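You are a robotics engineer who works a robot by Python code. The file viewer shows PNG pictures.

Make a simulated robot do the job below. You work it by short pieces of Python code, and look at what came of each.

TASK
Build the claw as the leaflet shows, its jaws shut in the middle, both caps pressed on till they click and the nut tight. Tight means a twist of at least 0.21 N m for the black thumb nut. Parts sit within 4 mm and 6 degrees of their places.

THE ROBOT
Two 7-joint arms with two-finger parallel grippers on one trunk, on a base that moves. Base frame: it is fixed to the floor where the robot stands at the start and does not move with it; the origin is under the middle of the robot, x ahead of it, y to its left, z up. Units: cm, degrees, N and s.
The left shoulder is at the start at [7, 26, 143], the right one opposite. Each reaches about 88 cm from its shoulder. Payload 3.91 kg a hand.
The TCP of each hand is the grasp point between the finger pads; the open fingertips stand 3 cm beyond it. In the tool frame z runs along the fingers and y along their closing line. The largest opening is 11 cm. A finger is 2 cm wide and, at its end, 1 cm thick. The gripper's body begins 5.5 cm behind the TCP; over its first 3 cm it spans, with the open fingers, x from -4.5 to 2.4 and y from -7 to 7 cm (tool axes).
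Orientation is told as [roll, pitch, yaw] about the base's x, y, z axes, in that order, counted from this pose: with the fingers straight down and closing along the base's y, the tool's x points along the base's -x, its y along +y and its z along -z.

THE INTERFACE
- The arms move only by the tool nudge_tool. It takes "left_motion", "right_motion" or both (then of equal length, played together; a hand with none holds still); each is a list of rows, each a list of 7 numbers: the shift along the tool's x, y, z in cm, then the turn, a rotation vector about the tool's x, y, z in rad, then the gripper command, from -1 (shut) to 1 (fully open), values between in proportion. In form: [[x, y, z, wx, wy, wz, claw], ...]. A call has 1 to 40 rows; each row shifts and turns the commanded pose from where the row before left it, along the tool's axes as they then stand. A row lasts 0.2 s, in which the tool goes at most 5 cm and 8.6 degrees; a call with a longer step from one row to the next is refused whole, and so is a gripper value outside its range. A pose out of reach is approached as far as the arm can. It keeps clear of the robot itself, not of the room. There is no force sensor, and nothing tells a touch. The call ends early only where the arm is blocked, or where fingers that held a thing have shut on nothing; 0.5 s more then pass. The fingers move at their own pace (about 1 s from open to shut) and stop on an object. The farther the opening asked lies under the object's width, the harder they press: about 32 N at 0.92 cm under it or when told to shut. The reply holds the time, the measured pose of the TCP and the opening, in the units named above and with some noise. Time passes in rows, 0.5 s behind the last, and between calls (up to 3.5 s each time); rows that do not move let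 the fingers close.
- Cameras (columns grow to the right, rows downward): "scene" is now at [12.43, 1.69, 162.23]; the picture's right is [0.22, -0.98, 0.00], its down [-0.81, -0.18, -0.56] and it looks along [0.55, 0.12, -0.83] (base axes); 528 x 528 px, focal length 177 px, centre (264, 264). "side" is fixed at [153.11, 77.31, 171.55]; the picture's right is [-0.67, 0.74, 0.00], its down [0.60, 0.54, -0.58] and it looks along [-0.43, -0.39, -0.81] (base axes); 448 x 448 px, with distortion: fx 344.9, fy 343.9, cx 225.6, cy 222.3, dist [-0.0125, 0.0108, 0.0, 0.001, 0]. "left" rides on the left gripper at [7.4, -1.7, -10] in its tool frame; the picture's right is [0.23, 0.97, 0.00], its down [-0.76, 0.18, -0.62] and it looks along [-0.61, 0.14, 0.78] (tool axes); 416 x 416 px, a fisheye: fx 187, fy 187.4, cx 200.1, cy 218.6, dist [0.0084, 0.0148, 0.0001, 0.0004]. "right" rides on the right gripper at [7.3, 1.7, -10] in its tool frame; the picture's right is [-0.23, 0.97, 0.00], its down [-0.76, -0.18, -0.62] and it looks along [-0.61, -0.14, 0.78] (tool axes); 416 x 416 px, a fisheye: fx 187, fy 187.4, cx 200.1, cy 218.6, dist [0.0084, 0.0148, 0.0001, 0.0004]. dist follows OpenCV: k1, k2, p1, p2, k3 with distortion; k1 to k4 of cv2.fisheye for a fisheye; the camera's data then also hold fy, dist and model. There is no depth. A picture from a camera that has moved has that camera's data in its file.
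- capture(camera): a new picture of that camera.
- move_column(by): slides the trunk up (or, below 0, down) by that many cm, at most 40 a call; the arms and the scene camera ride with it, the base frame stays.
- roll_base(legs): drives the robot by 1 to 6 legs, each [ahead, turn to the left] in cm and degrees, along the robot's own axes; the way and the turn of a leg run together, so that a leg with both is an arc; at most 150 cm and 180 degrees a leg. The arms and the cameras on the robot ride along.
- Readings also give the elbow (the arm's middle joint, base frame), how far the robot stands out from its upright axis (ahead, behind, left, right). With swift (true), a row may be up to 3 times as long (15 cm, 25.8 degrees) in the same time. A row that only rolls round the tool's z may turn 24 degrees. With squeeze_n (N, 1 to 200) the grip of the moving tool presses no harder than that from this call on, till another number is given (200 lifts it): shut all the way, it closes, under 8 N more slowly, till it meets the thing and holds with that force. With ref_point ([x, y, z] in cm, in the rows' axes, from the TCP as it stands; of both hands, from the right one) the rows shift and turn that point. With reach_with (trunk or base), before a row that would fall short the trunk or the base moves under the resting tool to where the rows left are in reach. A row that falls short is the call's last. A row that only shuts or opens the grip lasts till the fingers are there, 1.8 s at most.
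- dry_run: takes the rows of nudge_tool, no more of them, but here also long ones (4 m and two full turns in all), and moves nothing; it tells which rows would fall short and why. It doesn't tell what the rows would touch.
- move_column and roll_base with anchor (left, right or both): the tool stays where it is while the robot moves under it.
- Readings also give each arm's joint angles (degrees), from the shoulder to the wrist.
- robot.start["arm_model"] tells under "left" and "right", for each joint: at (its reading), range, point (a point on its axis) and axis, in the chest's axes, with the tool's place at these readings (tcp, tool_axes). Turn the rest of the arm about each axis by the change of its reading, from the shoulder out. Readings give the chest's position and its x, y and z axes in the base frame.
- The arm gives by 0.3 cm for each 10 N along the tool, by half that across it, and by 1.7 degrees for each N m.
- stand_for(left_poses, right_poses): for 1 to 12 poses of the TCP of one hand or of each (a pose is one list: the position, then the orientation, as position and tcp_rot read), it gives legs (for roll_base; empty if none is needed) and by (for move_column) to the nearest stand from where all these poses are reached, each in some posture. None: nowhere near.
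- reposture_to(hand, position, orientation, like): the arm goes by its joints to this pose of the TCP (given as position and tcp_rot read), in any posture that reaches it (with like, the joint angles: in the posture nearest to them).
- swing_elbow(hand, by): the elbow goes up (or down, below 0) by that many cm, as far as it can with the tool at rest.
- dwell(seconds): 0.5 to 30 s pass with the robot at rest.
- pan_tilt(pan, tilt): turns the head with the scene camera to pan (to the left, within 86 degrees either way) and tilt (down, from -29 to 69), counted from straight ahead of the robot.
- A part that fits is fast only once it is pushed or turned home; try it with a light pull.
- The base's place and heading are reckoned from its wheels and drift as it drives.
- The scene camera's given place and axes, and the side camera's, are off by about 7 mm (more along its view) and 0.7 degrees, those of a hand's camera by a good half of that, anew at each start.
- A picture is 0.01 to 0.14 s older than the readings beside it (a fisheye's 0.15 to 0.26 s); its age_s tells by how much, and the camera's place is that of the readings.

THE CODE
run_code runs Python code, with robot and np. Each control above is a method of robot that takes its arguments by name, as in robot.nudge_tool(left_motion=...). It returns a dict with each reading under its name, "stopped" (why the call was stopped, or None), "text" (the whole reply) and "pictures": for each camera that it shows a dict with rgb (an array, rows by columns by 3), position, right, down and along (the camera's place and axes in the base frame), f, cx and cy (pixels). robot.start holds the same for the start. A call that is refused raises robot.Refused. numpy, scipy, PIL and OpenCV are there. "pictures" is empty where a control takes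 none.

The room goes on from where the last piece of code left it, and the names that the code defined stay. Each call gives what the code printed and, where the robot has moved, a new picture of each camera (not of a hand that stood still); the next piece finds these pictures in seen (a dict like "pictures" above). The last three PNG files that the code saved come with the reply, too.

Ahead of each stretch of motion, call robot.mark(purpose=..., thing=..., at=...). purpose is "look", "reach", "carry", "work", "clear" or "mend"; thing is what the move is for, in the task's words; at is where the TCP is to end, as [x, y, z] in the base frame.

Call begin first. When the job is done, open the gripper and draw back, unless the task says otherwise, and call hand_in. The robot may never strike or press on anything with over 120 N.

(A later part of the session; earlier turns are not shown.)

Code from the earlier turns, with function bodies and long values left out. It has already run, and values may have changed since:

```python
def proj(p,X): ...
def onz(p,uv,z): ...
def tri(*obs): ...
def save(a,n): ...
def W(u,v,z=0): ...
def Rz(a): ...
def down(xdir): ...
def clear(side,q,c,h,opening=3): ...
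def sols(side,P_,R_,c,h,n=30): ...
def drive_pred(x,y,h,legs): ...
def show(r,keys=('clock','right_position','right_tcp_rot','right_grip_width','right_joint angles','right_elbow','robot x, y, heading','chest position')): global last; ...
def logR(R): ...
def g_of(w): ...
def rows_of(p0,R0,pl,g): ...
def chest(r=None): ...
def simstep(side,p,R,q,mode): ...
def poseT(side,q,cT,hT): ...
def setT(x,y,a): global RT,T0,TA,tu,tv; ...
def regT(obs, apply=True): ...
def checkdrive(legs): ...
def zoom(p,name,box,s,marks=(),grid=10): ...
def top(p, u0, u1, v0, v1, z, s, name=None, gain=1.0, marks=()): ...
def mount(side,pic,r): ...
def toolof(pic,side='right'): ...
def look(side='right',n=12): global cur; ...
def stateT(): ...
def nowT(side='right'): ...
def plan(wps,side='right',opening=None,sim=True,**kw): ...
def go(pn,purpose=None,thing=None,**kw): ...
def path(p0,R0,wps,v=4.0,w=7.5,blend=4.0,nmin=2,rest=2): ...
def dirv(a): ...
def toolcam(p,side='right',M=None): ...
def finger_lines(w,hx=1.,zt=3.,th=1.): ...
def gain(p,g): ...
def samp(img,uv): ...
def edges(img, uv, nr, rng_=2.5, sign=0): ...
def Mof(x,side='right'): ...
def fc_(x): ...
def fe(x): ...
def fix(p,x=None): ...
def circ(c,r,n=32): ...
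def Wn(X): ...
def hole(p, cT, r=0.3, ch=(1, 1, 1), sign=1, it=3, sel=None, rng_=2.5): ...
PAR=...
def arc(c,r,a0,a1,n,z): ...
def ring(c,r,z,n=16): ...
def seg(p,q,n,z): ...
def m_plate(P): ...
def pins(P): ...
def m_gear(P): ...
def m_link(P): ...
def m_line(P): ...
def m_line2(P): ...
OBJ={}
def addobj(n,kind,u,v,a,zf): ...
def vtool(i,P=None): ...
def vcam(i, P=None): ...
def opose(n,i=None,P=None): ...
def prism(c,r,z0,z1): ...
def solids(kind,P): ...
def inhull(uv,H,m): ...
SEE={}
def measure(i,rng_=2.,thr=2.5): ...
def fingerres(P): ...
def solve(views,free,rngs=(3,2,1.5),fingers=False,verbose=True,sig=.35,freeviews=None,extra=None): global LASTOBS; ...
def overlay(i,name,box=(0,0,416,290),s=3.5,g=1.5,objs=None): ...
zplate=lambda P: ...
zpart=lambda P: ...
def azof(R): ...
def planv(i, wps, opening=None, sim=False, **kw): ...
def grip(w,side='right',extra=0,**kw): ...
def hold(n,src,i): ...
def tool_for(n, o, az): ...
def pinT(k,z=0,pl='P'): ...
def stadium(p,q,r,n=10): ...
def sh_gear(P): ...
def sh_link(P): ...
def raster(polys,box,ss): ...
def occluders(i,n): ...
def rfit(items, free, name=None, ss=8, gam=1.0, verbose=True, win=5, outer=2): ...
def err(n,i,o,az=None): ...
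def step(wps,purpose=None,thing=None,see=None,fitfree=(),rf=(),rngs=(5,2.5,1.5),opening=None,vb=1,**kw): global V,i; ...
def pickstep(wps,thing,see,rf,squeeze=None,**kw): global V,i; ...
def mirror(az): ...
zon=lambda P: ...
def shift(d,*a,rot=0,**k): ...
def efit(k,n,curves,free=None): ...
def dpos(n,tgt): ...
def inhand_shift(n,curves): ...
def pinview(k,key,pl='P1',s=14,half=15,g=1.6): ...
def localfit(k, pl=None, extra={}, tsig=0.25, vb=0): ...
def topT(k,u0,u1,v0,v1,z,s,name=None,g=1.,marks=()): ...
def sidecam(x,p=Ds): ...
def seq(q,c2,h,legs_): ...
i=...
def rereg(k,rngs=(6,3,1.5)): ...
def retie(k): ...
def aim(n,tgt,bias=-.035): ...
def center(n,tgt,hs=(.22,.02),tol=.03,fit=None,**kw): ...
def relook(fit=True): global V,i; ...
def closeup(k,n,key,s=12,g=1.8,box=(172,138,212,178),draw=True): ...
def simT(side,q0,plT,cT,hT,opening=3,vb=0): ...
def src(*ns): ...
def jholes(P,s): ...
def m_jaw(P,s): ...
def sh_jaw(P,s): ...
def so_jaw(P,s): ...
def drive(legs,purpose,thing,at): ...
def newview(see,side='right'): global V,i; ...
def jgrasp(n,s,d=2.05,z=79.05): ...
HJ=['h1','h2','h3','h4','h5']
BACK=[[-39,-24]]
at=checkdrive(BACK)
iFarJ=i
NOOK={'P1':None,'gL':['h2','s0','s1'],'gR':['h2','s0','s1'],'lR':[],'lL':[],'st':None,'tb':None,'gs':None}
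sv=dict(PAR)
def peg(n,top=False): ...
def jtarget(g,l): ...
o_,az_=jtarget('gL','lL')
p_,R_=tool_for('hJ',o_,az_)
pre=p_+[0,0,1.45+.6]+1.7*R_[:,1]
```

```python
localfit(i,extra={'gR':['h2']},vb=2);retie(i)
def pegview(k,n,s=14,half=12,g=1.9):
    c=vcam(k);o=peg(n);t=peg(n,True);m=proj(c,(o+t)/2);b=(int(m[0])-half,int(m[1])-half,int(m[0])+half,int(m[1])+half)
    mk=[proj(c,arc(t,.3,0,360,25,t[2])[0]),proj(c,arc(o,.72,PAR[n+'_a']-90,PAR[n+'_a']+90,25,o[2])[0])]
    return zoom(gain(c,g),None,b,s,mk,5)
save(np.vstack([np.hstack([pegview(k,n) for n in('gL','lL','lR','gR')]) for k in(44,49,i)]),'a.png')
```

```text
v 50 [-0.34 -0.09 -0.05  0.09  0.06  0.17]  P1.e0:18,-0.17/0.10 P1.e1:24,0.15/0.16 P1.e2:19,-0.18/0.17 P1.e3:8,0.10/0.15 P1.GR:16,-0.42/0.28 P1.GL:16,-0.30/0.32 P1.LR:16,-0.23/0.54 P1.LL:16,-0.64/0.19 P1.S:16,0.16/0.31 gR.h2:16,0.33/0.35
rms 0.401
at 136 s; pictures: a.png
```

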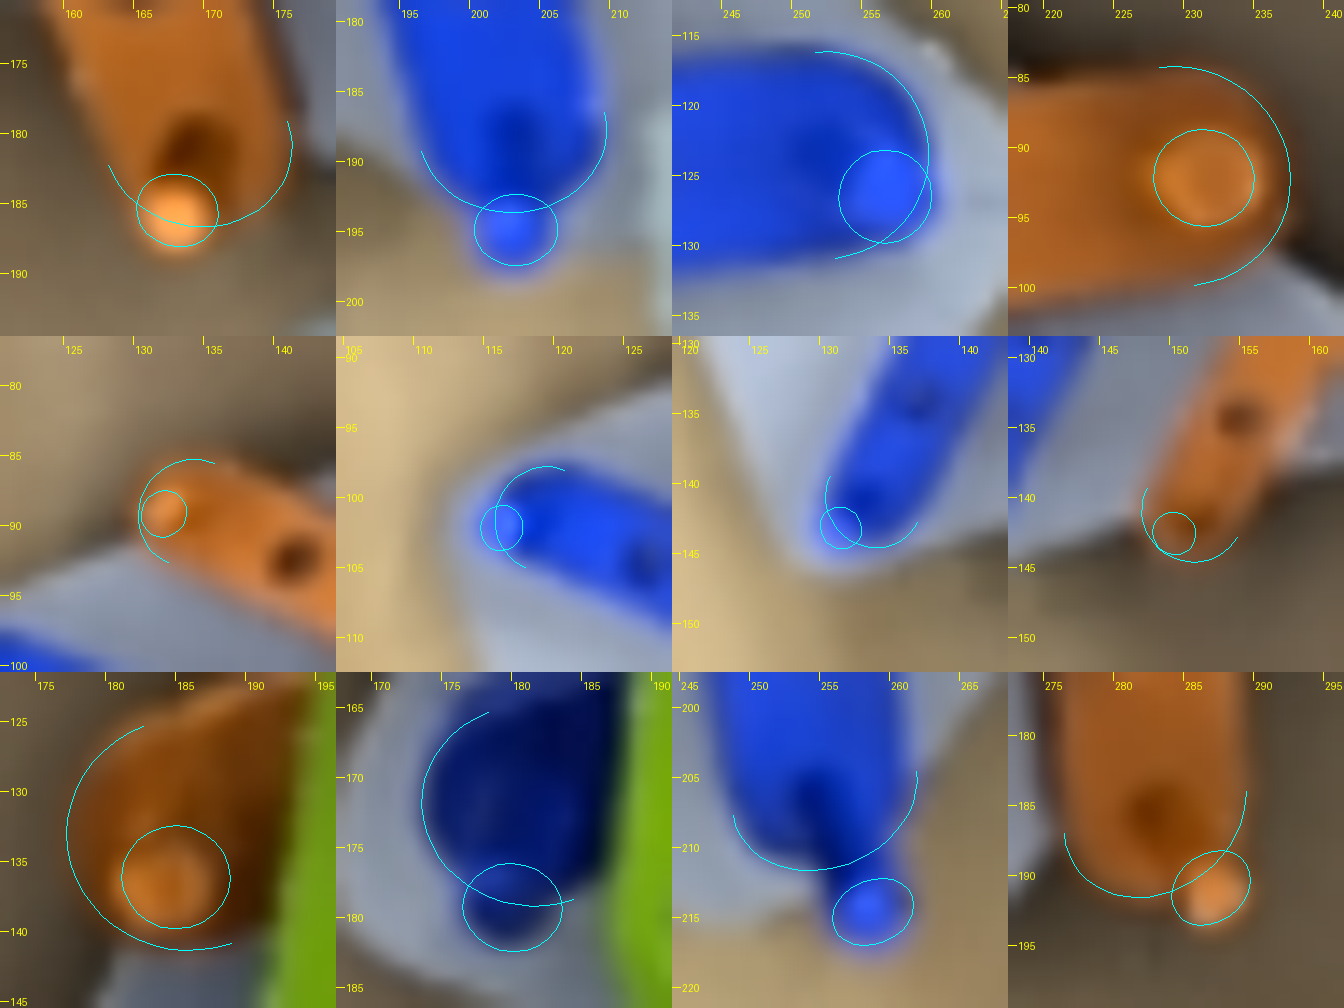

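```python
obs_={'gL':[(44,(167.75,186.0)),(50,(184.1,136.6))],'lL':[(44,(202.3,195.0)),(50,(179.75,179.0))],'lR':[(44,(256.7,126.3)),(50,(258.4,214.4))],'gR':[(44,(231.9,92.3)),(50,(287.2,191.2))]}
PEG={}
for n,ob in obs_.items():
    t=peg(n,True);print(n,t.round(3).tolist(),[onz(vcam(k),uv,t[2])[:2].round(3).tolist() for k,uv in ob],tri(*[(vcam(k),np.array(uv)) for k,uv in ob]));PEG[n]=onz(vcam(50),ob[1][1],t[2])
print(np.linalg.norm((PEG['gL']-PEG['lL'])[:2]),np.linalg.norm((PEG['gR']-PEG['lR'])[:2]))
sv=dict(PAR)
for k in(48,49,50): efit(k,'hJ',['h1','h2','h3','h4','a0','a1','e'],['hJ']);PAR.update(sv)
o,R=opose('hJ',i);print(o,o+PAR['j3']*R[:,0],azof(R),np.degrees(R[:2,2]))
```

```text
gL [11.689, -44.537, 78.458] [[11.62, -44.53], [11.641, -44.604]] (array([ 11.64, -44.56,  78.51]), [array([0.2, 0.2]), array([ 0.3, -0.4])])
lL [13.168, -47.874, 78.838] [[13.096, -47.794], [13.126, -47.859]] (array([ 13.12, -47.8 ,  78.9 ]), [array([0.2, 0.2]), array([ 0.2, -0.3])])
lR [21.51, -47.073, 78.838] [[21.523, -47.053], [21.443, -47.076]] (array([ 21.53, -47.11,  78.72]), [array([0.1, 0.1]), array([ 0.1, -0.1])])
gR [22.278, -43.536, 78.458] [[22.294, -43.564], [22.317, -43.543]] (array([ 22.29, -43.55,  78.49]), [array([-0.1, -0.1]), array([-0.1,  0.1])])
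3.578021182085367 3.6391543535135615
hJ_u=5.306(0.007) hJ_v=-1.373(0.005) hJ_a=158.189(0.117)
v 48 [0 0 0 0 0 0]  hJ.h1:16,-0.67/0.14 hJ.h2:16,-0.67/0.09 hJ.h3:16,-0.41/0.33 hJ.h4:11,0.08/0.25 hJ.a0:16,0.27/0.10 hJ.a1:16,0.44/0.11 hJ.e:9,0.50/0.08
rms 0.504
hJ_u=5.308(0.006) hJ_v=-1.376(0.005) hJ_a=158.203(0.107)
v 49 [-0.14  0.27  0.12  0.03  0.28 -0.47]  hJ.h1:16,-0.57/0.15 hJ.h2:16,-0.58/0.15 hJ.h3:16,-0.33/0.34 hJ.h4:11,0.01/0.27 hJ.a0:16,0.04/0.11 hJ.a1:16,0.23/0.16 hJ.e:9,0.28/0.10
rms 0.389
hJ_u=5.315(0.006) hJ_v=-1.364(0.005) hJ_a=158.061(0.126)
v 50 [-0.34 -0.09 -0.05  0.09  0.06  0.17]  hJ.h1:16,-0.55/0.17 hJ.h2:16,-0.48/0.15 hJ.h3:16,-0.43/0.35 hJ.h4:8,-0.01/0.41 hJ.a0:16,0.11/0.15 hJ.a1:16,0.24/0.14 hJ.e:9,0.30/0.20
rms 0.409
[ 12.65 -43.45  79.99] [ 14.1  -46.72  80.01] -66.12334072361483 [-0.31  0.19]
at 136 s; pictures: none, as the robot has not moved
```

```python
PAR.update(hJ_u=5.29,hJ_v=-1.36,hJ_a=158.15)
PG,PLk=np.array([11.641,-44.595,78.46]),np.array([13.126,-47.85,78.85])
def jerr(n='hJ'):
    o,R=opose(n,i);h3=o+PAR['j3']*R[:,0];e2=o-PG-[0,0,PAR['tg']];e3=h3-PLk-[0,0,PAR['tg']];Rt=vtool(i)[1]
    print('h2',e2.round(3).tolist(),'h3',e3.round(3).tolist(),' tool xy',(Rt.T@e2)[:2].round(3).tolist(),(Rt.T@e3)[:2].round(3).tolist(),'tilt',np.degrees(R[:2,2]),'top',round(h3[2],2));return e2,e3,np.degrees(np.arctan2(*(PLk-PG)[1::-1]))-azof(R)
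def jmove(h,n='hJ',userot=True,**kw):
    e2,e3,da=jerr(n);p,R=vtool(i);da=da*userot;h3=PLk+e3;d=-e3+[0,0,h];d+= (Rz(da)@(p-h3)-(p-h3))
    shift(d,rot=da,**kw);localfit(i,extra={'gR':['h2']});jerr(n)
def jview(n='hJ',name='a.png',g=1.9):
    c=vcam(i);o,R=opose(n,i);ims=[]
    for h,t in((o,PG),(o+PAR['j3']*R[:,0],PLk)):
        m=proj(c,h);b=(int(m[0])-16,int(m[1])-16,int(m[0])+16,int(m[1])+16)
        ims.append(np.vstack([zoom(gain(c,g),None,b,16,mk,5) for mk in([],[proj(c,arc(t,.28,0,360,25,t[2])[0]),proj(c,arc(h,.33,0,360,25,h[2])[0])])]))
    save(np.hstack(ims),name)
jmove(.18,v=.8,rest=5,vb=0);jview()
```

```text
h2 [1.013, 1.121, 0.734] h3 [0.974, 1.101, 0.363]  tool xy [0.055, 1.511] [0.071, 1.469] tilt [-0.31  0.19] top 80.01
clock 137.3 
right_position [67.62, -6.38, 82.44] ('T', array([ 14.43, -49.28,  82.44]))
right_grip_width 1.3 
right_joint angles [27.7, 91.0, -104.2, 68.3, -14.3, 21.8, 120.9] 
right_elbow [58.71, 6.22, 128.23] ('T', array([ 11.9 , -34.05, 128.23]))
chest position [31.59, 64.57, 130.84] ('T', array([ 12.9 ,  30.28, 130.84]))
target [ 14.52 -49.22  82.44]
view 51 tool T [ 14.49 -49.26  82.42] tilt/az [ 0.29 -0.18] 135.9 mount [ 7.31  1.76 -9.94]
fit-cmd [0.124, 0.068, -0.004] [-0.07  0.3  -0.22]
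h2 [0.116, 0.081, 0.524] h3 [0.1, 0.071, 0.152]  tool xy [-0.03, 0.139] [-0.023, 0.121] tilt [-0.25  0.2 ] top 79.8
at 137 s; pictures: scene, right, side, a.png
```

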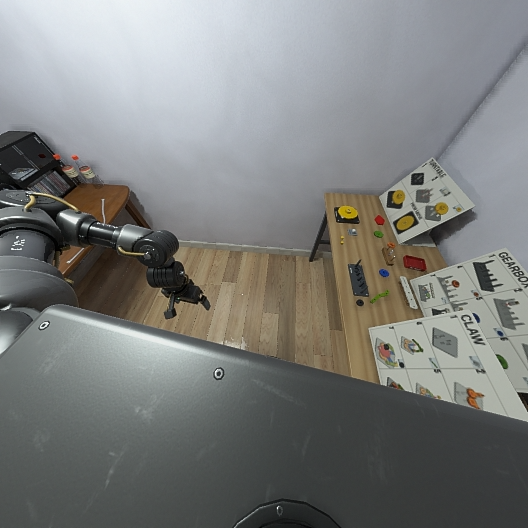

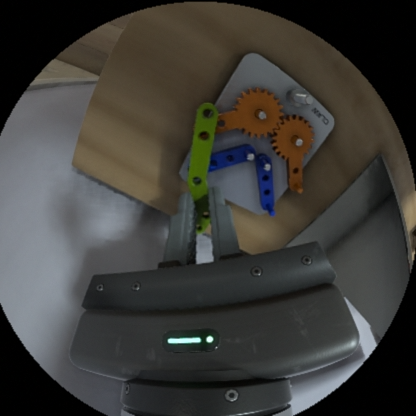

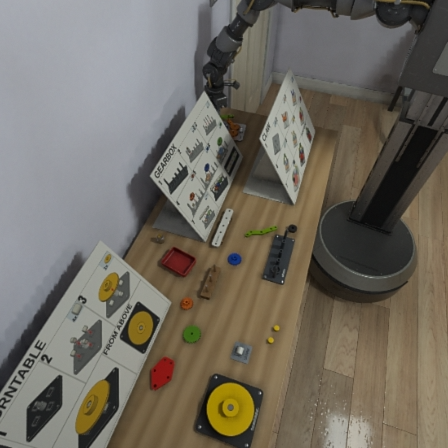

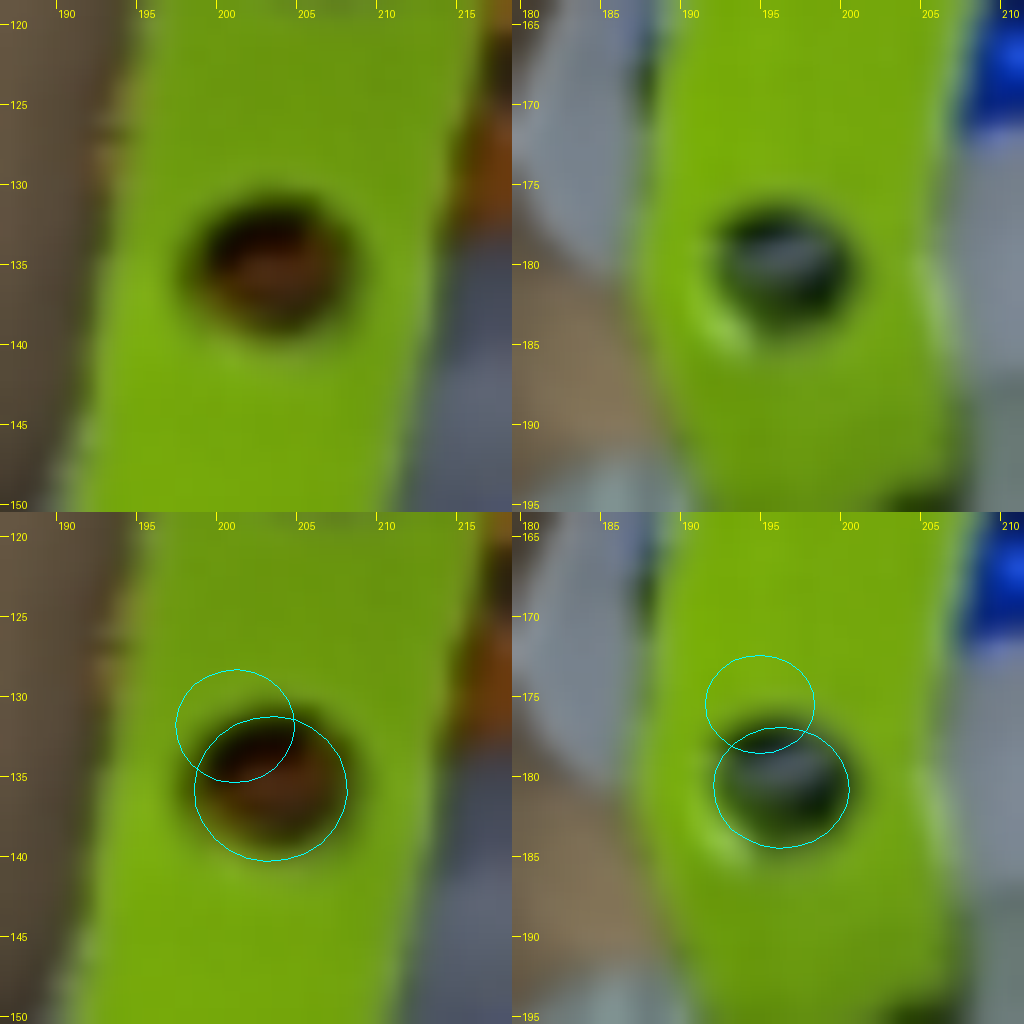

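```python
jmove(.06,v=.3,rest=4,vb=0,userot=False);jview()
```

```text
h2 [0.116, 0.081, 0.524] h3 [0.1, 0.071, 0.152]  tool xy [-0.03, 0.139] [-0.023, 0.121] tilt [-0.25  0.2 ] top 79.8
clock 138.6 
right_position [67.58, -6.45, 82.27] ('T', array([ 14.36, -49.32,  82.27]))
right_grip_width 1.3 
right_joint angles [27.4, 90.7, -104.4, 67.8, -13.7, 22.1, 121.1] 
right_elbow [58.69, 6.41, 127.67] ('T', array([ 11.96, -33.87, 127.67]))
chest position [31.6, 64.56, 130.84] ('T', array([ 12.9 ,  30.27, 130.84]))
target [ 14.51 -49.23  82.32]
view 52 tool T [ 14.34 -49.38  82.36] tilt/az [ 0.24 -0.28] 135.93 mount [  7.33   1.66 -10.04]
fit-cmd [0.01, -0.02, -0.015] [-0.02  0.22  0.14]
h2 [-0.011, -0.019, 0.409] h3 [-0.022, -0.027, 0.033]  tool xy [-0.008, -0.021] [-0.003, -0.034] tilt [-0.23  0.14] top 79.68
at 139 s; pictures: scene, side, a.png
```

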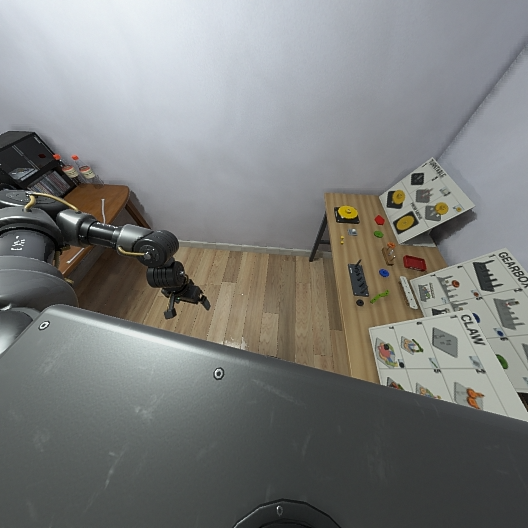

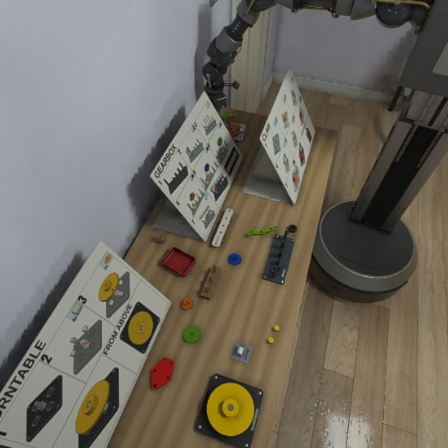

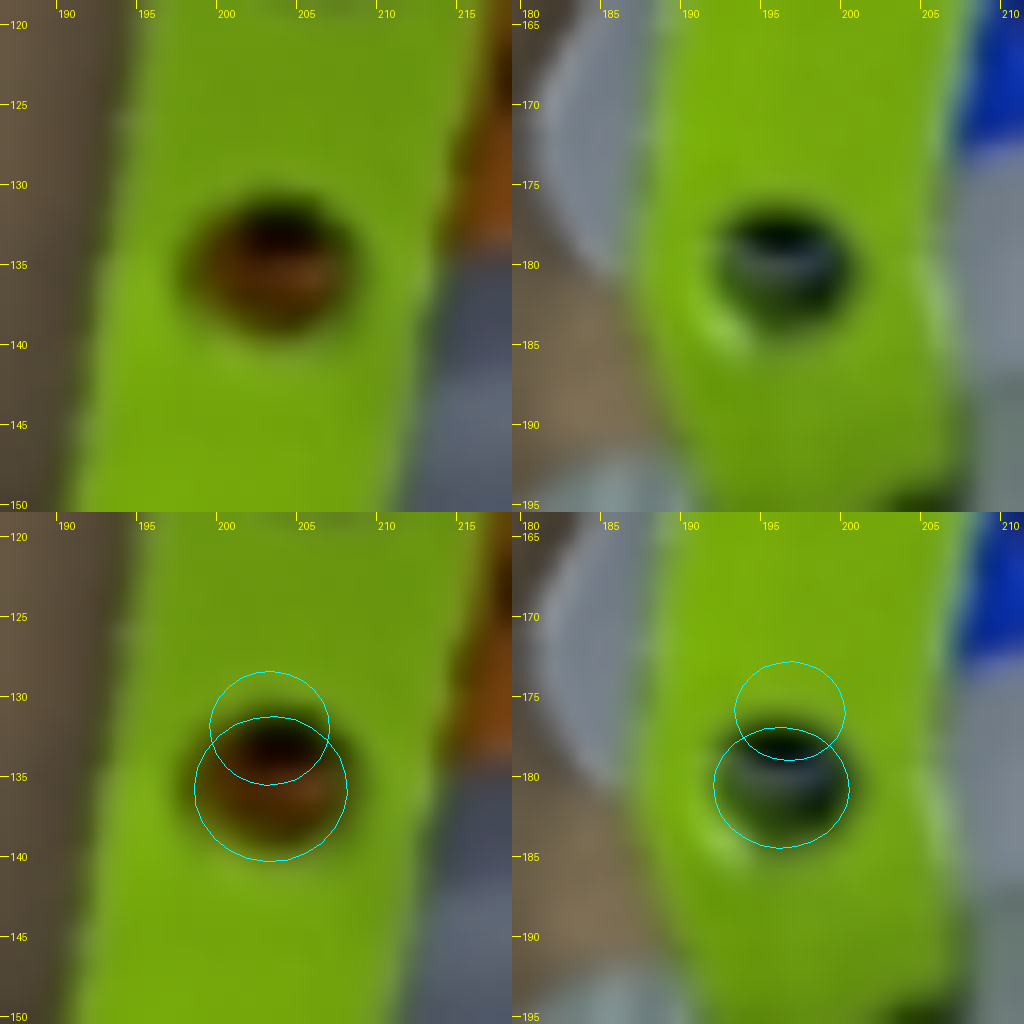

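```python
shift([.012,.015,-.36],v=.25,rest=2,vb=0);localfit(i,extra={'gR':['h2']});jerr();inhand_shift('hJ',['h1','a0','a1','e']);jview()
```

```text
clock 139.5 
right_position [67.62, -6.51, 82.09] ('T', array([ 14.37, -49.39,  82.09]))
right_grip_width 1.3 
right_joint angles [27.2, 90.2, -104.6, 67.1, -13.3, 22.3, 121.4] 
right_elbow [59.09, 6.53, 127.96] ('T', array([ 12.38, -33.94, 127.96]))
chest position [31.6, 64.57, 130.84] ('T', array([ 12.91,  30.28, 130.84]))
target [ 14.51 -49.24  81.93]
view 53 tool T [ 14.44 -49.48  81.94] tilt/az [ 0.23 -0.22] 135.93 mount [ 7.24  1.7  -9.81]
fit-cmd [0.046, -0.064, 0.049] [-0.08  0.2   0.01]
h2 [0.036, -0.071, 0.068] h3 [0.024, -0.078, -0.306]  tool xy [-0.075, -0.026] [-0.07, -0.04] tilt [-0.25  0.18] top 79.34
in-hand shift [0.009, 0.001]
at 140 s; pictures: scene, right, side, a.png
```

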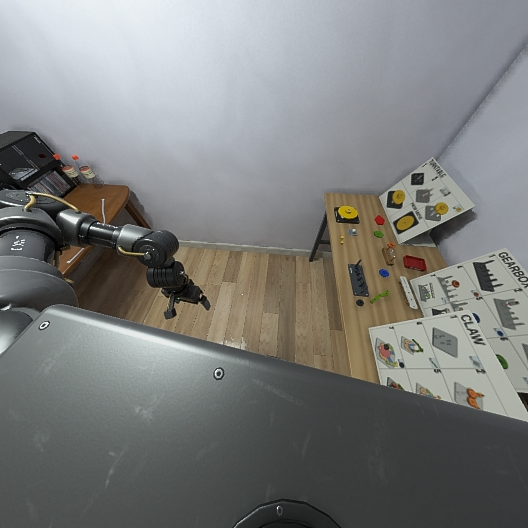

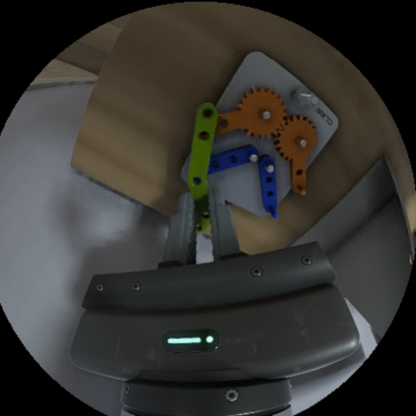

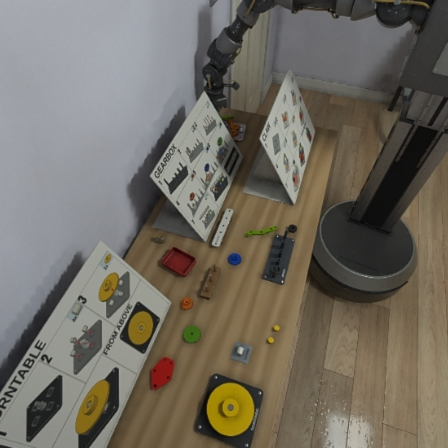

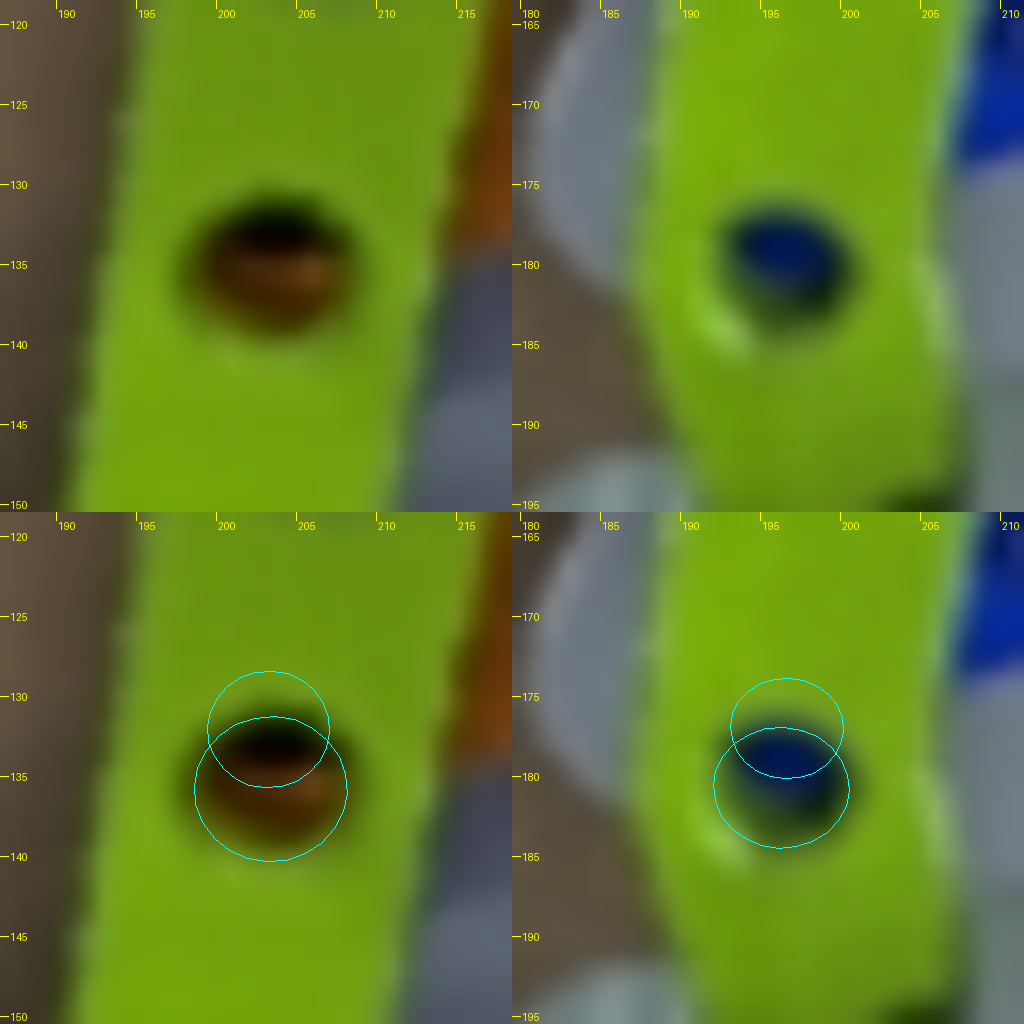

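```python
shift([[-.036,.075,0],[-.036,.078,-.33]],v=.12,blend=.02,rest=2,vb=0);localfit(i,extra={'gR':['h2']});jerr();inhand_shift('hJ',['h1','a0','a1','e']);jview()
```

```text
clock 141.2 
right_position [67.5, -6.34, 81.8] ('T', array([ 14.34, -49.19,  81.8 ]))
right_grip_width 1.3 
right_joint angles [27.0, 89.9, -104.7, 67.1, -12.9, 22.1, 121.7] 
right_elbow [58.71, 6.26, 127.66] ('T', array([ 11.92, -34.02, 127.66]))
chest position [31.6, 64.56, 130.84] ('T', array([ 12.9 ,  30.27, 130.84]))
target [ 14.5  -49.23  81.62]
view 54 tool T [ 14.51 -49.28  81.66] tilt/az [ 0.34 -0.1 ] 135.97 mount [ 7.16  1.73 -9.82]
fit-cmd [0.024, 0.05, 0.106] [-0.04  0.31  0.03]
h2 [-0.008, 0.07, -0.193] h3 [-0.028, 0.059, -0.567]  tool xy [0.056, 0.044] [0.064, 0.022] tilt [-0.29  0.16] top 79.08
in-hand shift [0.009, 0.0]
at 141 s; pictures: scene, side, a.png
```

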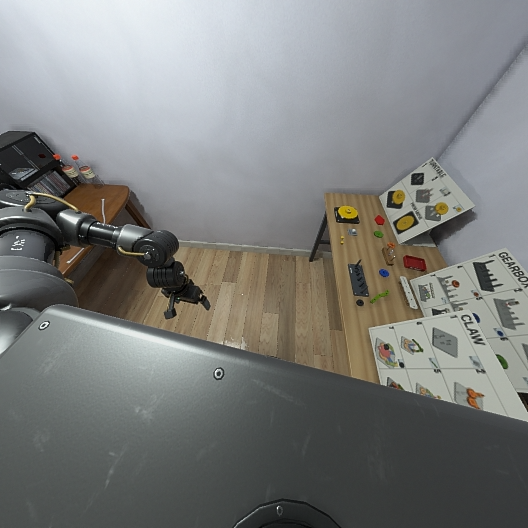

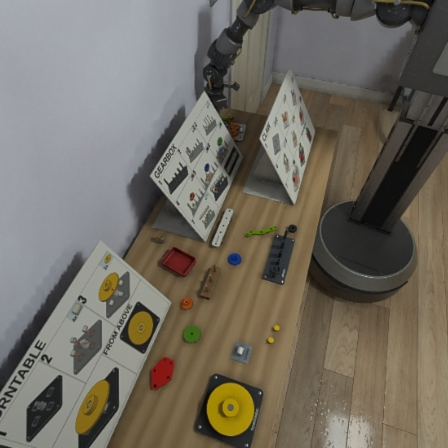

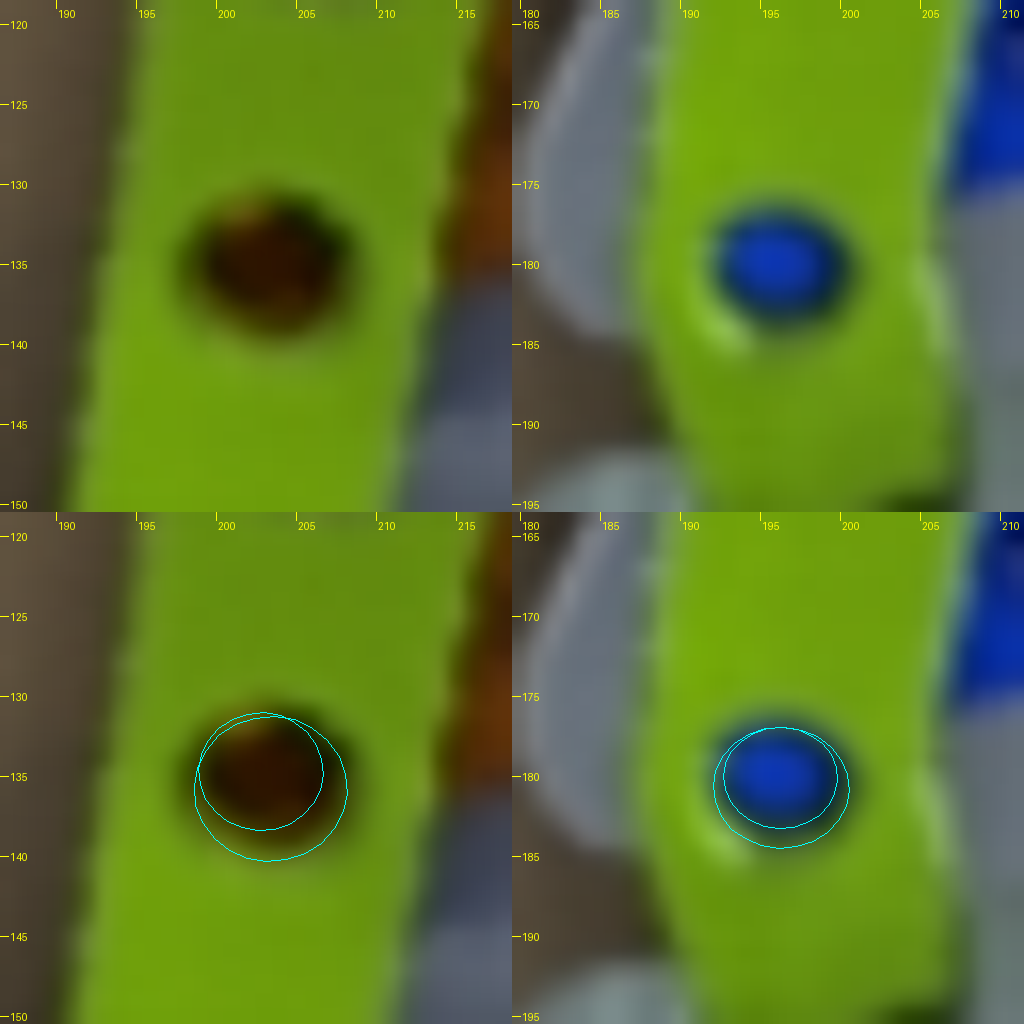

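```python
shift([.01,-.03,-.76],v=.4,rest=2,vb=0);localfit(i,extra={'gR':['h2']});jerr();inhand_shift('hJ',['h1','a0','a1','e']);jview()
topT(iFarJ,50,125,-40,0,76.56,19,'b.png',1.3);
```

```text
clock 142.3 
right_position [67.59, -6.45, 80.99] ('T', array([ 14.37, -49.33,  80.99]))
right_grip_width 1.3 
right_joint angles [26.1, 88.5, -105.3, 65.5, -11.4, 22.7, 122.2] 
right_elbow [59.22, 6.87, 127.06] ('T', array([ 12.64, -33.69, 127.06]))
chest position [31.61, 64.58, 130.84] ('T', array([ 12.92,  30.28, 130.84]))
target [ 14.49 -49.2   80.93]
view 55 tool T [ 14.48 -49.29  80.9 ] tilt/az [ 0.33 -0.08] 136.32 mount [ 7.29  1.84 -9.87]
fit-cmd [0.042, -0.004, -0.049] [0.08 0.35 0.53]
h2 [-0.027, 0.029, -1.011] h3 [-0.023, 0.028, -1.392]  tool xy [0.043, -0.0] [0.041, 0.001] tilt [-0.24  0.05] top 78.26
in-hand shift [0.009, 0.002]
at 142 s; pictures: scene, right, side, a.png, b.png
```

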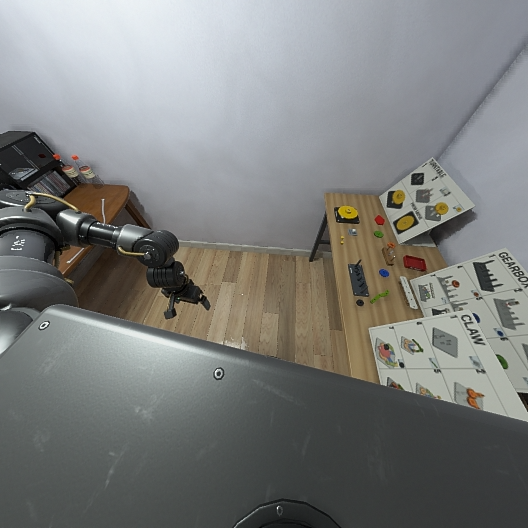

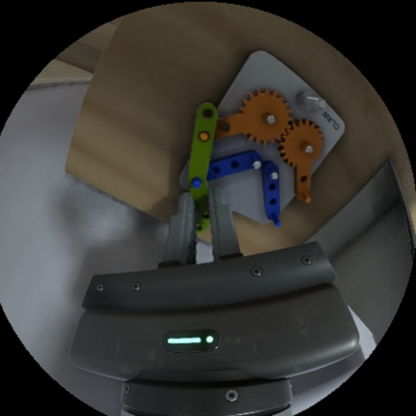

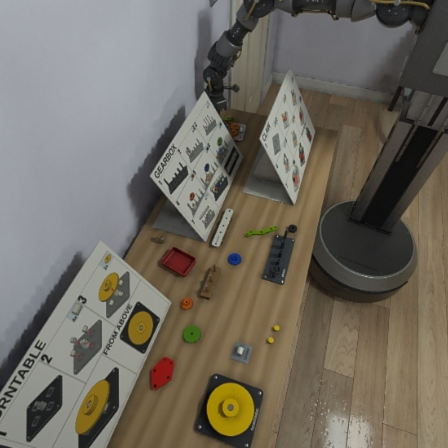

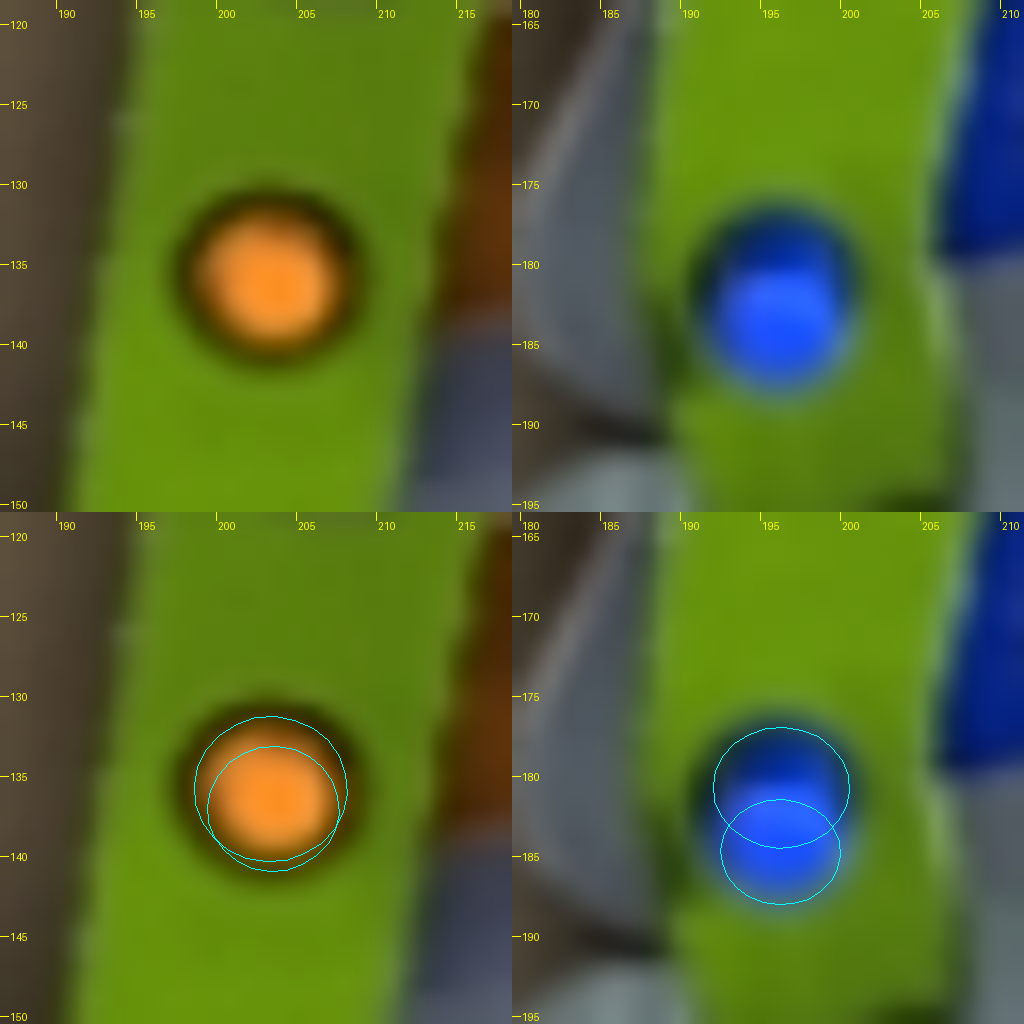

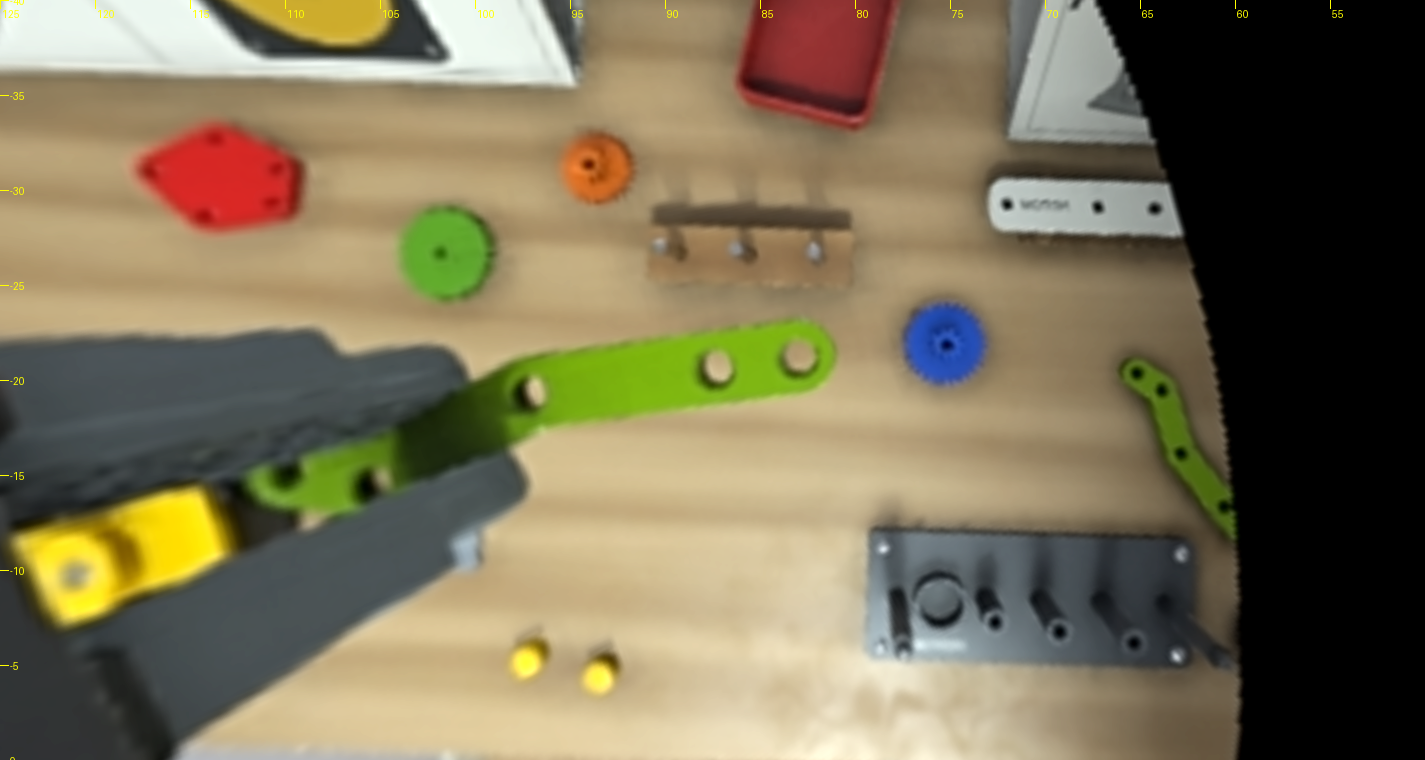

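```python
zjaw=lambda P:zon(P)+P['tg']+P['dzj'];PAR['dzj']=0.
o,R=opose('hJ',i);addobj('JL','jawL',o[0],o[1],azof(R),zjaw)
addobj('jB','jawR',60.55,-13.35,-50.5,zpart);SEE[iFarJ]['jB']=[];efit(iFarJ,'jB',HJ[1:]);pB,aB=jgrasp('jB',-1,1.9);print(pB,aB)
c0_,h0_=stateT();q0_=np.array(last['right_joint angles']);p0_=vtool(i)[0]
for d,a in ((0,37),(8,32)):
    x,y,h=drive_pred(c0_[0],c0_[1],h0_,[[d,a]]);c2=np.array([x,y,c0_[2]]);print('--- drive',d,a,c2,h)
    q=seq(q0_,c0_,h0_,[('up',[(p0_+[0,0,3.5],136),((17,-42,95),205),((22,-38,103),285)])]);qu=q.copy()
    for f in np.linspace(0,1,7):
        x,y,hh=drive_pred(c0_[0],c0_[1],h0_,[[d*f,a*f]]);cc=np.array([x,y,c0_[2]]);print('  ',poseT('right',q,cc,hh)[0],{k:float(v) for k,v in clear('right',q,cc,hh)[0].items()})
    pe,Re=poseT('right',q,c2,h)
    q=seq(q,c2,h,[('pre',[(pB+[0,0,12],50),(pB+[0,0,3],aB),(pB,aB)]),('back',[(pB+[0,0,4],aB),(pe,aB-12)])])
    q=seq(q,c0_,h0_,[('down',[((18,-44,94),56),((20.3,-48.8,83),55.9)])])
```

```text
jB_u=60.639(0.055) jB_v=-13.307(0.037) jB_a=-51.906(0.553)
v 48 [0 0 0 0 0 0]  jB.h3:16,0.39/0.10 jB.h4:16,0.39/0.18 jB.h5:16,0.40/0.13
rms 0.141
[ 63.39 -17.94  79.05] -253.30636352174002
--- drive 0 37 [ 12.92  30.28 130.84] 29.608387847921104
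up sim 23 [ 11. 122. -67. 114. -31.  11. -15.] el [ 10. -29. 148.] {'claw': 11.2, 'gear': 7.2, 'turn': 67.6, 'wall': 2.4} lim 25 
   [ 22. -38. 103.] {'claw': 11.2, 'gear': 9.1, 'turn': 67.6, 'wall': 8.6}
   [ 29.28 -36.63 103.  ] {'claw': 10.0, 'gear': 7.9, 'turn': 60.9, 'wall': 9.9}
   [ 36.38 -34.48 103.  ] {'claw': 8.4, 'gear': 9.0, 'turn': 54.4, 'wall': 12.1}
   [ 43.2  -31.59 103.  ] {'claw': 5.3, 'gear': 11.0, 'turn': 47.5, 'wall': 15.2}
   [ 49.67 -27.98 103.  ] {'claw': 3.3, 'gear': 13.5, 'turn': 42.0, 'wall': 19.1}
   [ 55.71 -23.7  103.  ] {'claw': 5.4, 'gear': 17.3, 'turn': 38.3, 'wall': 23.9}
   [ 61.26 -18.79 103.  ] {'claw': 10.3, 'gear': 22.0, 'turn': 36.7, 'wall': 29.3}
pre sim 22 [  -9.   86.  -50.   87.  -31.   -1. -169.] el [ 52. -21. 126.] {'claw': 9.2, 'gear': 13.2, 'turn': 31.3, 'wall': 29.7} lim 3 
back sim 9 [  -3.  126.  -66.  114.  -17.   13. -144.] el [ 50. -16. 151.] {'claw': 8.7, 'gear': 13.6, 'turn': 31.8, 'wall': 30.1} lim 4 
down sim 9 [  -7.   89.  -55.   68.  -30.   18. -164.] el [ 13. -34. 128.] {'claw': 9.4, 'gear': 0.7, 'turn': 65.3, 'wall': 3.3} lim 8 
--- drive 8 32 [ 20.73  31.46 130.84] 24.6083878479211
up sim 23 [ 11. 122. -67. 114. -31.  11. -15.] el [ 10. -29. 148.] {'claw': 11.2, 'gear': 7.2, 'turn': 67.6, 'wall': 2.4} lim 25 
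   [ 22. -38. 103.] {'claw': 11.2, 'gear': 9.1, 'turn': 67.6, 'wall': 8.6}
   [ 29.64 -36.97 103.  ] {'claw': 10.3, 'gear': 7.5, 'turn': 60.5, 'wall': 9.6}
   [ 37.14 -35.23 103.  ] {'claw': 9.0, 'gear': 8.4, 'turn': 53.8, 'wall': 11.3}
   [ 44.46 -32.81 103.  ] {'claw': 6.6, 'gear': 10.3, 'turn': 46.3, 'wall': 13.9}
   [ 51.51 -29.71 103.  ] {'claw': 5.9, 'gear': 12.2, 'turn': 40.0, 'wall': 17.2}
   [ 58.25 -25.98 103.  ] {'claw': 8.3, 'gear': 15.2, 'turn': 35.2, 'wall': 21.3}
   [ 64.61 -21.63 103.  ] {'claw': 12.7, 'gear': 19.1, 'turn': 32.7, 'wall': 26.0}
pre sim 23 [  -7.   88.  -58.   96.  -26.   -7. -170.] el [ 55. -23. 127.] {'claw': 9.2, 'gear': 13.2, 'turn': 31.3, 'wall': 26.5} lim 2 
back sim 9 [  -2.  126.  -66.  114.  -18.   13. -150.] el [ 53. -18. 150.] {'claw': 9.2, 'gear': 13.6, 'turn': 31.8, 'wall': 27.9} lim 4 
down sim 9 [  -5.   89.  -57.   68.  -30.   18. -164.] el [ 13. -34. 128.] {'claw': 9.2, 'gear': 0.7, 'turn': 65.3, 'wall': 3.3} lim 8
at 142 s; pictures: none, as the robot has not moved
```

```python
def family(P_,az,c,h,side='right',R_=None):
    ss=sols(side,P_,down(az) if R_ is None else R_,c,h,60);ss=[s for s in ss if abs(s[2][5])<70];ss.sort(key=lambda s:s[2][4])
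    for s in ss[::max(1,len(ss)//8)]: print('   ',s[2].round(0),s[3].round(0),s[0])
for d,a in ((0,37),(8,32),(30,8),(48,-6)):
    x,y,h=drive_pred(c0_[0],c0_[1],h0_,[[d,a]]);c2=np.array([x,y,c0_[2]]);print(d,a,c2,h);family(pB,aB,c2,h)
```

```text
0 37 [ 12.92  30.28 130.84] 29.608387847921104
    [ 156.  132. -144.   75.  -84.  -37.  155.] [ 40. -18. 108.] 1.0
    [-29.  54.  28.  78. -77. -29. 159.] [ 41. -20. 111.] 2.3
    [ -28.   84.  -27.   86.  -35.   -2. -172.] [ 50. -21. 125.] 9.2
    [ 157.   95.  147.   86.  -34.   -2. -171.] [ 51. -21. 125.] 9.2
    [ -12.   86.  -46.   86.  -32.   -1. -170.] [ 51. -21. 126.] 9.2
    [  19.   87.  -81.   87.  -28.   -0. -168.] [ 52. -21. 126.] 9.2
    [  54.   87. -119.   87.  -25.    1. -166.] [ 53. -20. 127.] 9.2
    [  78.   85. -146.   87.  -22.    1. -163.] [ 54. -19. 127.] 9.2
    [  69.   39.  135.   83.   57.  -12. -112.] [ 66.   1. 119.] 9.2
    [ 50.  28. 111.  76.  81. -34. -95.] [ 63.   5. 109.] 9.2
8 32 [ 20.73  31.46 130.84] 24.6083878479211
    [-31.  46.  35.  88. -84. -36. 159.] [ 40. -20. 108.] 0.6
    [ 147.  132. -147.   88.  -81.  -34.  160.] [ 40. -20. 109.] 1.0
    [ 147.  132. -147.   88.  -81.  -34.  160.] [ 40. -20. 109.] 1.0
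    [-45.  64.  16.  93. -60. -20. 171.] [ 44. -24. 117.] 6.2
    [ -42.   86.  -18.   96.  -30.   -8. -172.] [ 53. -24. 126.] 9.2
    [ -34.   87.  -28.   96.  -28.   -8. -171.] [ 54. -23. 126.] 9.2
    [  34.   88. -100.   96.  -24.   -7. -169.] [ 55. -23. 127.] 9.2
    [  78.   45.  147.   95.   42.  -12. -131.] [ 72.  -5. 123.] 9.2
    [  50.   24.  114.   88.   83.  -36. -109.] [ 68.   5. 108.] 9.2
30 8 [ 42.84  28.51 130.84] 0.6083878479210886
    [  63.   76. -132.  118.  -26.  -32. -172.] [ 59. -34. 124.] 9.2
    [  65.   76. -135.  118.  -25.  -32. -172.] [ 60. -34. 124.] 9.2
    [  70.   75. -141.  118.  -23.  -32. -171.] [ 61. -33. 124.] 9.2
    [  74.   73. -147.  118.  -20.  -32. -170.] [ 62. -33. 125.] 9.2
    [  74.   21.  147.  118.   48.  -35. -149.] [ 83. -12. 119.] 9.2
    [  60.    6.  126.  116.   75.  -40. -142.] [ 82.  -3. 111.] 9.2
    [  56.    3.  120.  115.   82.  -42. -140.] [ 80.  -2. 108.] 9.2
    [  55.    2.  119.  115.   83.  -43. -140.] [ 80.  -1. 108.] 9.2
    [  55.    2.  118.  115.   83.  -43. -140.] [ 80.  -1. 108.] 9.2
48 -6 [ 60.11  21.63 130.84] -13.391612152078958
    [-37.  42.   3. 129. -83. -56. 168.] [ 41. -27. 107.] -1.4
    [-37.  45.  -1. 130. -79. -55. 168.] [ 41. -28. 108.] -0.2
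    [-36.  53. -11. 130. -67. -55. 169.] [ 43. -32. 110.] 3.0
    [-34.  56. -16. 130. -62. -55. 169.] [ 44. -33. 111.] 4.1
    [154. 115. 147. 130. -49. -54. 170.] [ 48. -37. 114.] 7.0
    [-25.  65. -35. 130. -49. -54. 170.] [ 48. -37. 114.] 7.2
    [-22.  67. -40. 130. -45. -54. 170.] [ 49. -38. 115.] 7.9
    [162. 112. 135. 130. -43. -54. 170.] [ 50. -38. 115.] 8.3
    [-15.  70. -50. 130. -41. -54. 171.] [ 51. -39. 115.] 8.7
    [169. 109. 124. 130. -38. -54. 171.] [ 52. -39. 116.] 9.2
    [ 16.  73. -90. 130. -27. -54. 172.] [ 56. -41. 117.] 9.2
at 142 s; pictures: none, as the robot has not moved
```

```python
robot.mark(purpose='clear',thing='green jaw (left)',at=W(*(p0_+[0,0,3.5])).round(1).tolist())
grip(2.8)
NOOK={'P1':None,'gL':[],'gR':['h2','s0','s1'],'lR':[],'lL':[],'JL':[],'st':None,'tb':None,'gs':None}
shift([0,0,3.5],see=NOOK,v=2,rest=1,vb=0);localfit(i,extra={'gR':['h2']})
efit(i,'JL',['h1','h4','h5','a0','a1','b0','b1','e'],['JL']);overlay(i,'a.png',(120,50,320,240),6.5,1.6);iJL=i
```

```text
clock 143.1 
right_position [67.41, -6.42, 80.89] ('T', array([ 14.22, -49.22,  80.89]))
right_grip_width 2.79 
clock 144.2 
right_position [67.64, -6.51, 84.52] ('T', array([ 14.39, -49.4 ,  84.52]))
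right_grip_width 2.79 
right_joint angles [28.1, 93.9, -101.9, 70.8, -17.1, 21.8, 118.8] 
right_elbow [57.92, 5.9, 129.73] ('T', array([ 11.05, -34.  , 129.73]))
chest position [31.62, 64.54, 130.84] ('T', array([ 12.91,  30.24, 130.84]))
target [ 14.5  -49.2   84.36]
view 56 tool T [ 14.57 -49.34  84.44] tilt/az [ 0.32 -0.15] 136.25 mount [ 7.25  1.9  -9.87]
fit-cmd [0.056, -0.116, 0.062] [-0.13  0.13  0.18]
JL_u=11.611(0.006) JL_v=-44.526(0.008) JL_a=-65.881(0.079)
v 56 [-0.04  0.01 -0.03  0.1   0.07  0.4 ]  JL.h1:16,-0.13/0.23 JL.h4:16,-0.03/0.44 JL.h5:16,0.07/0.61 JL.a0:16,0.12/0.14 JL.a1:16,0.15/0.16 JL.b0:10,-0.14/0.17 JL.b1:10,0.29/0.12 JL.e:9,0.43/0.11
rms 0.361
at 144 s; pictures: scene, right, side, a.png
```

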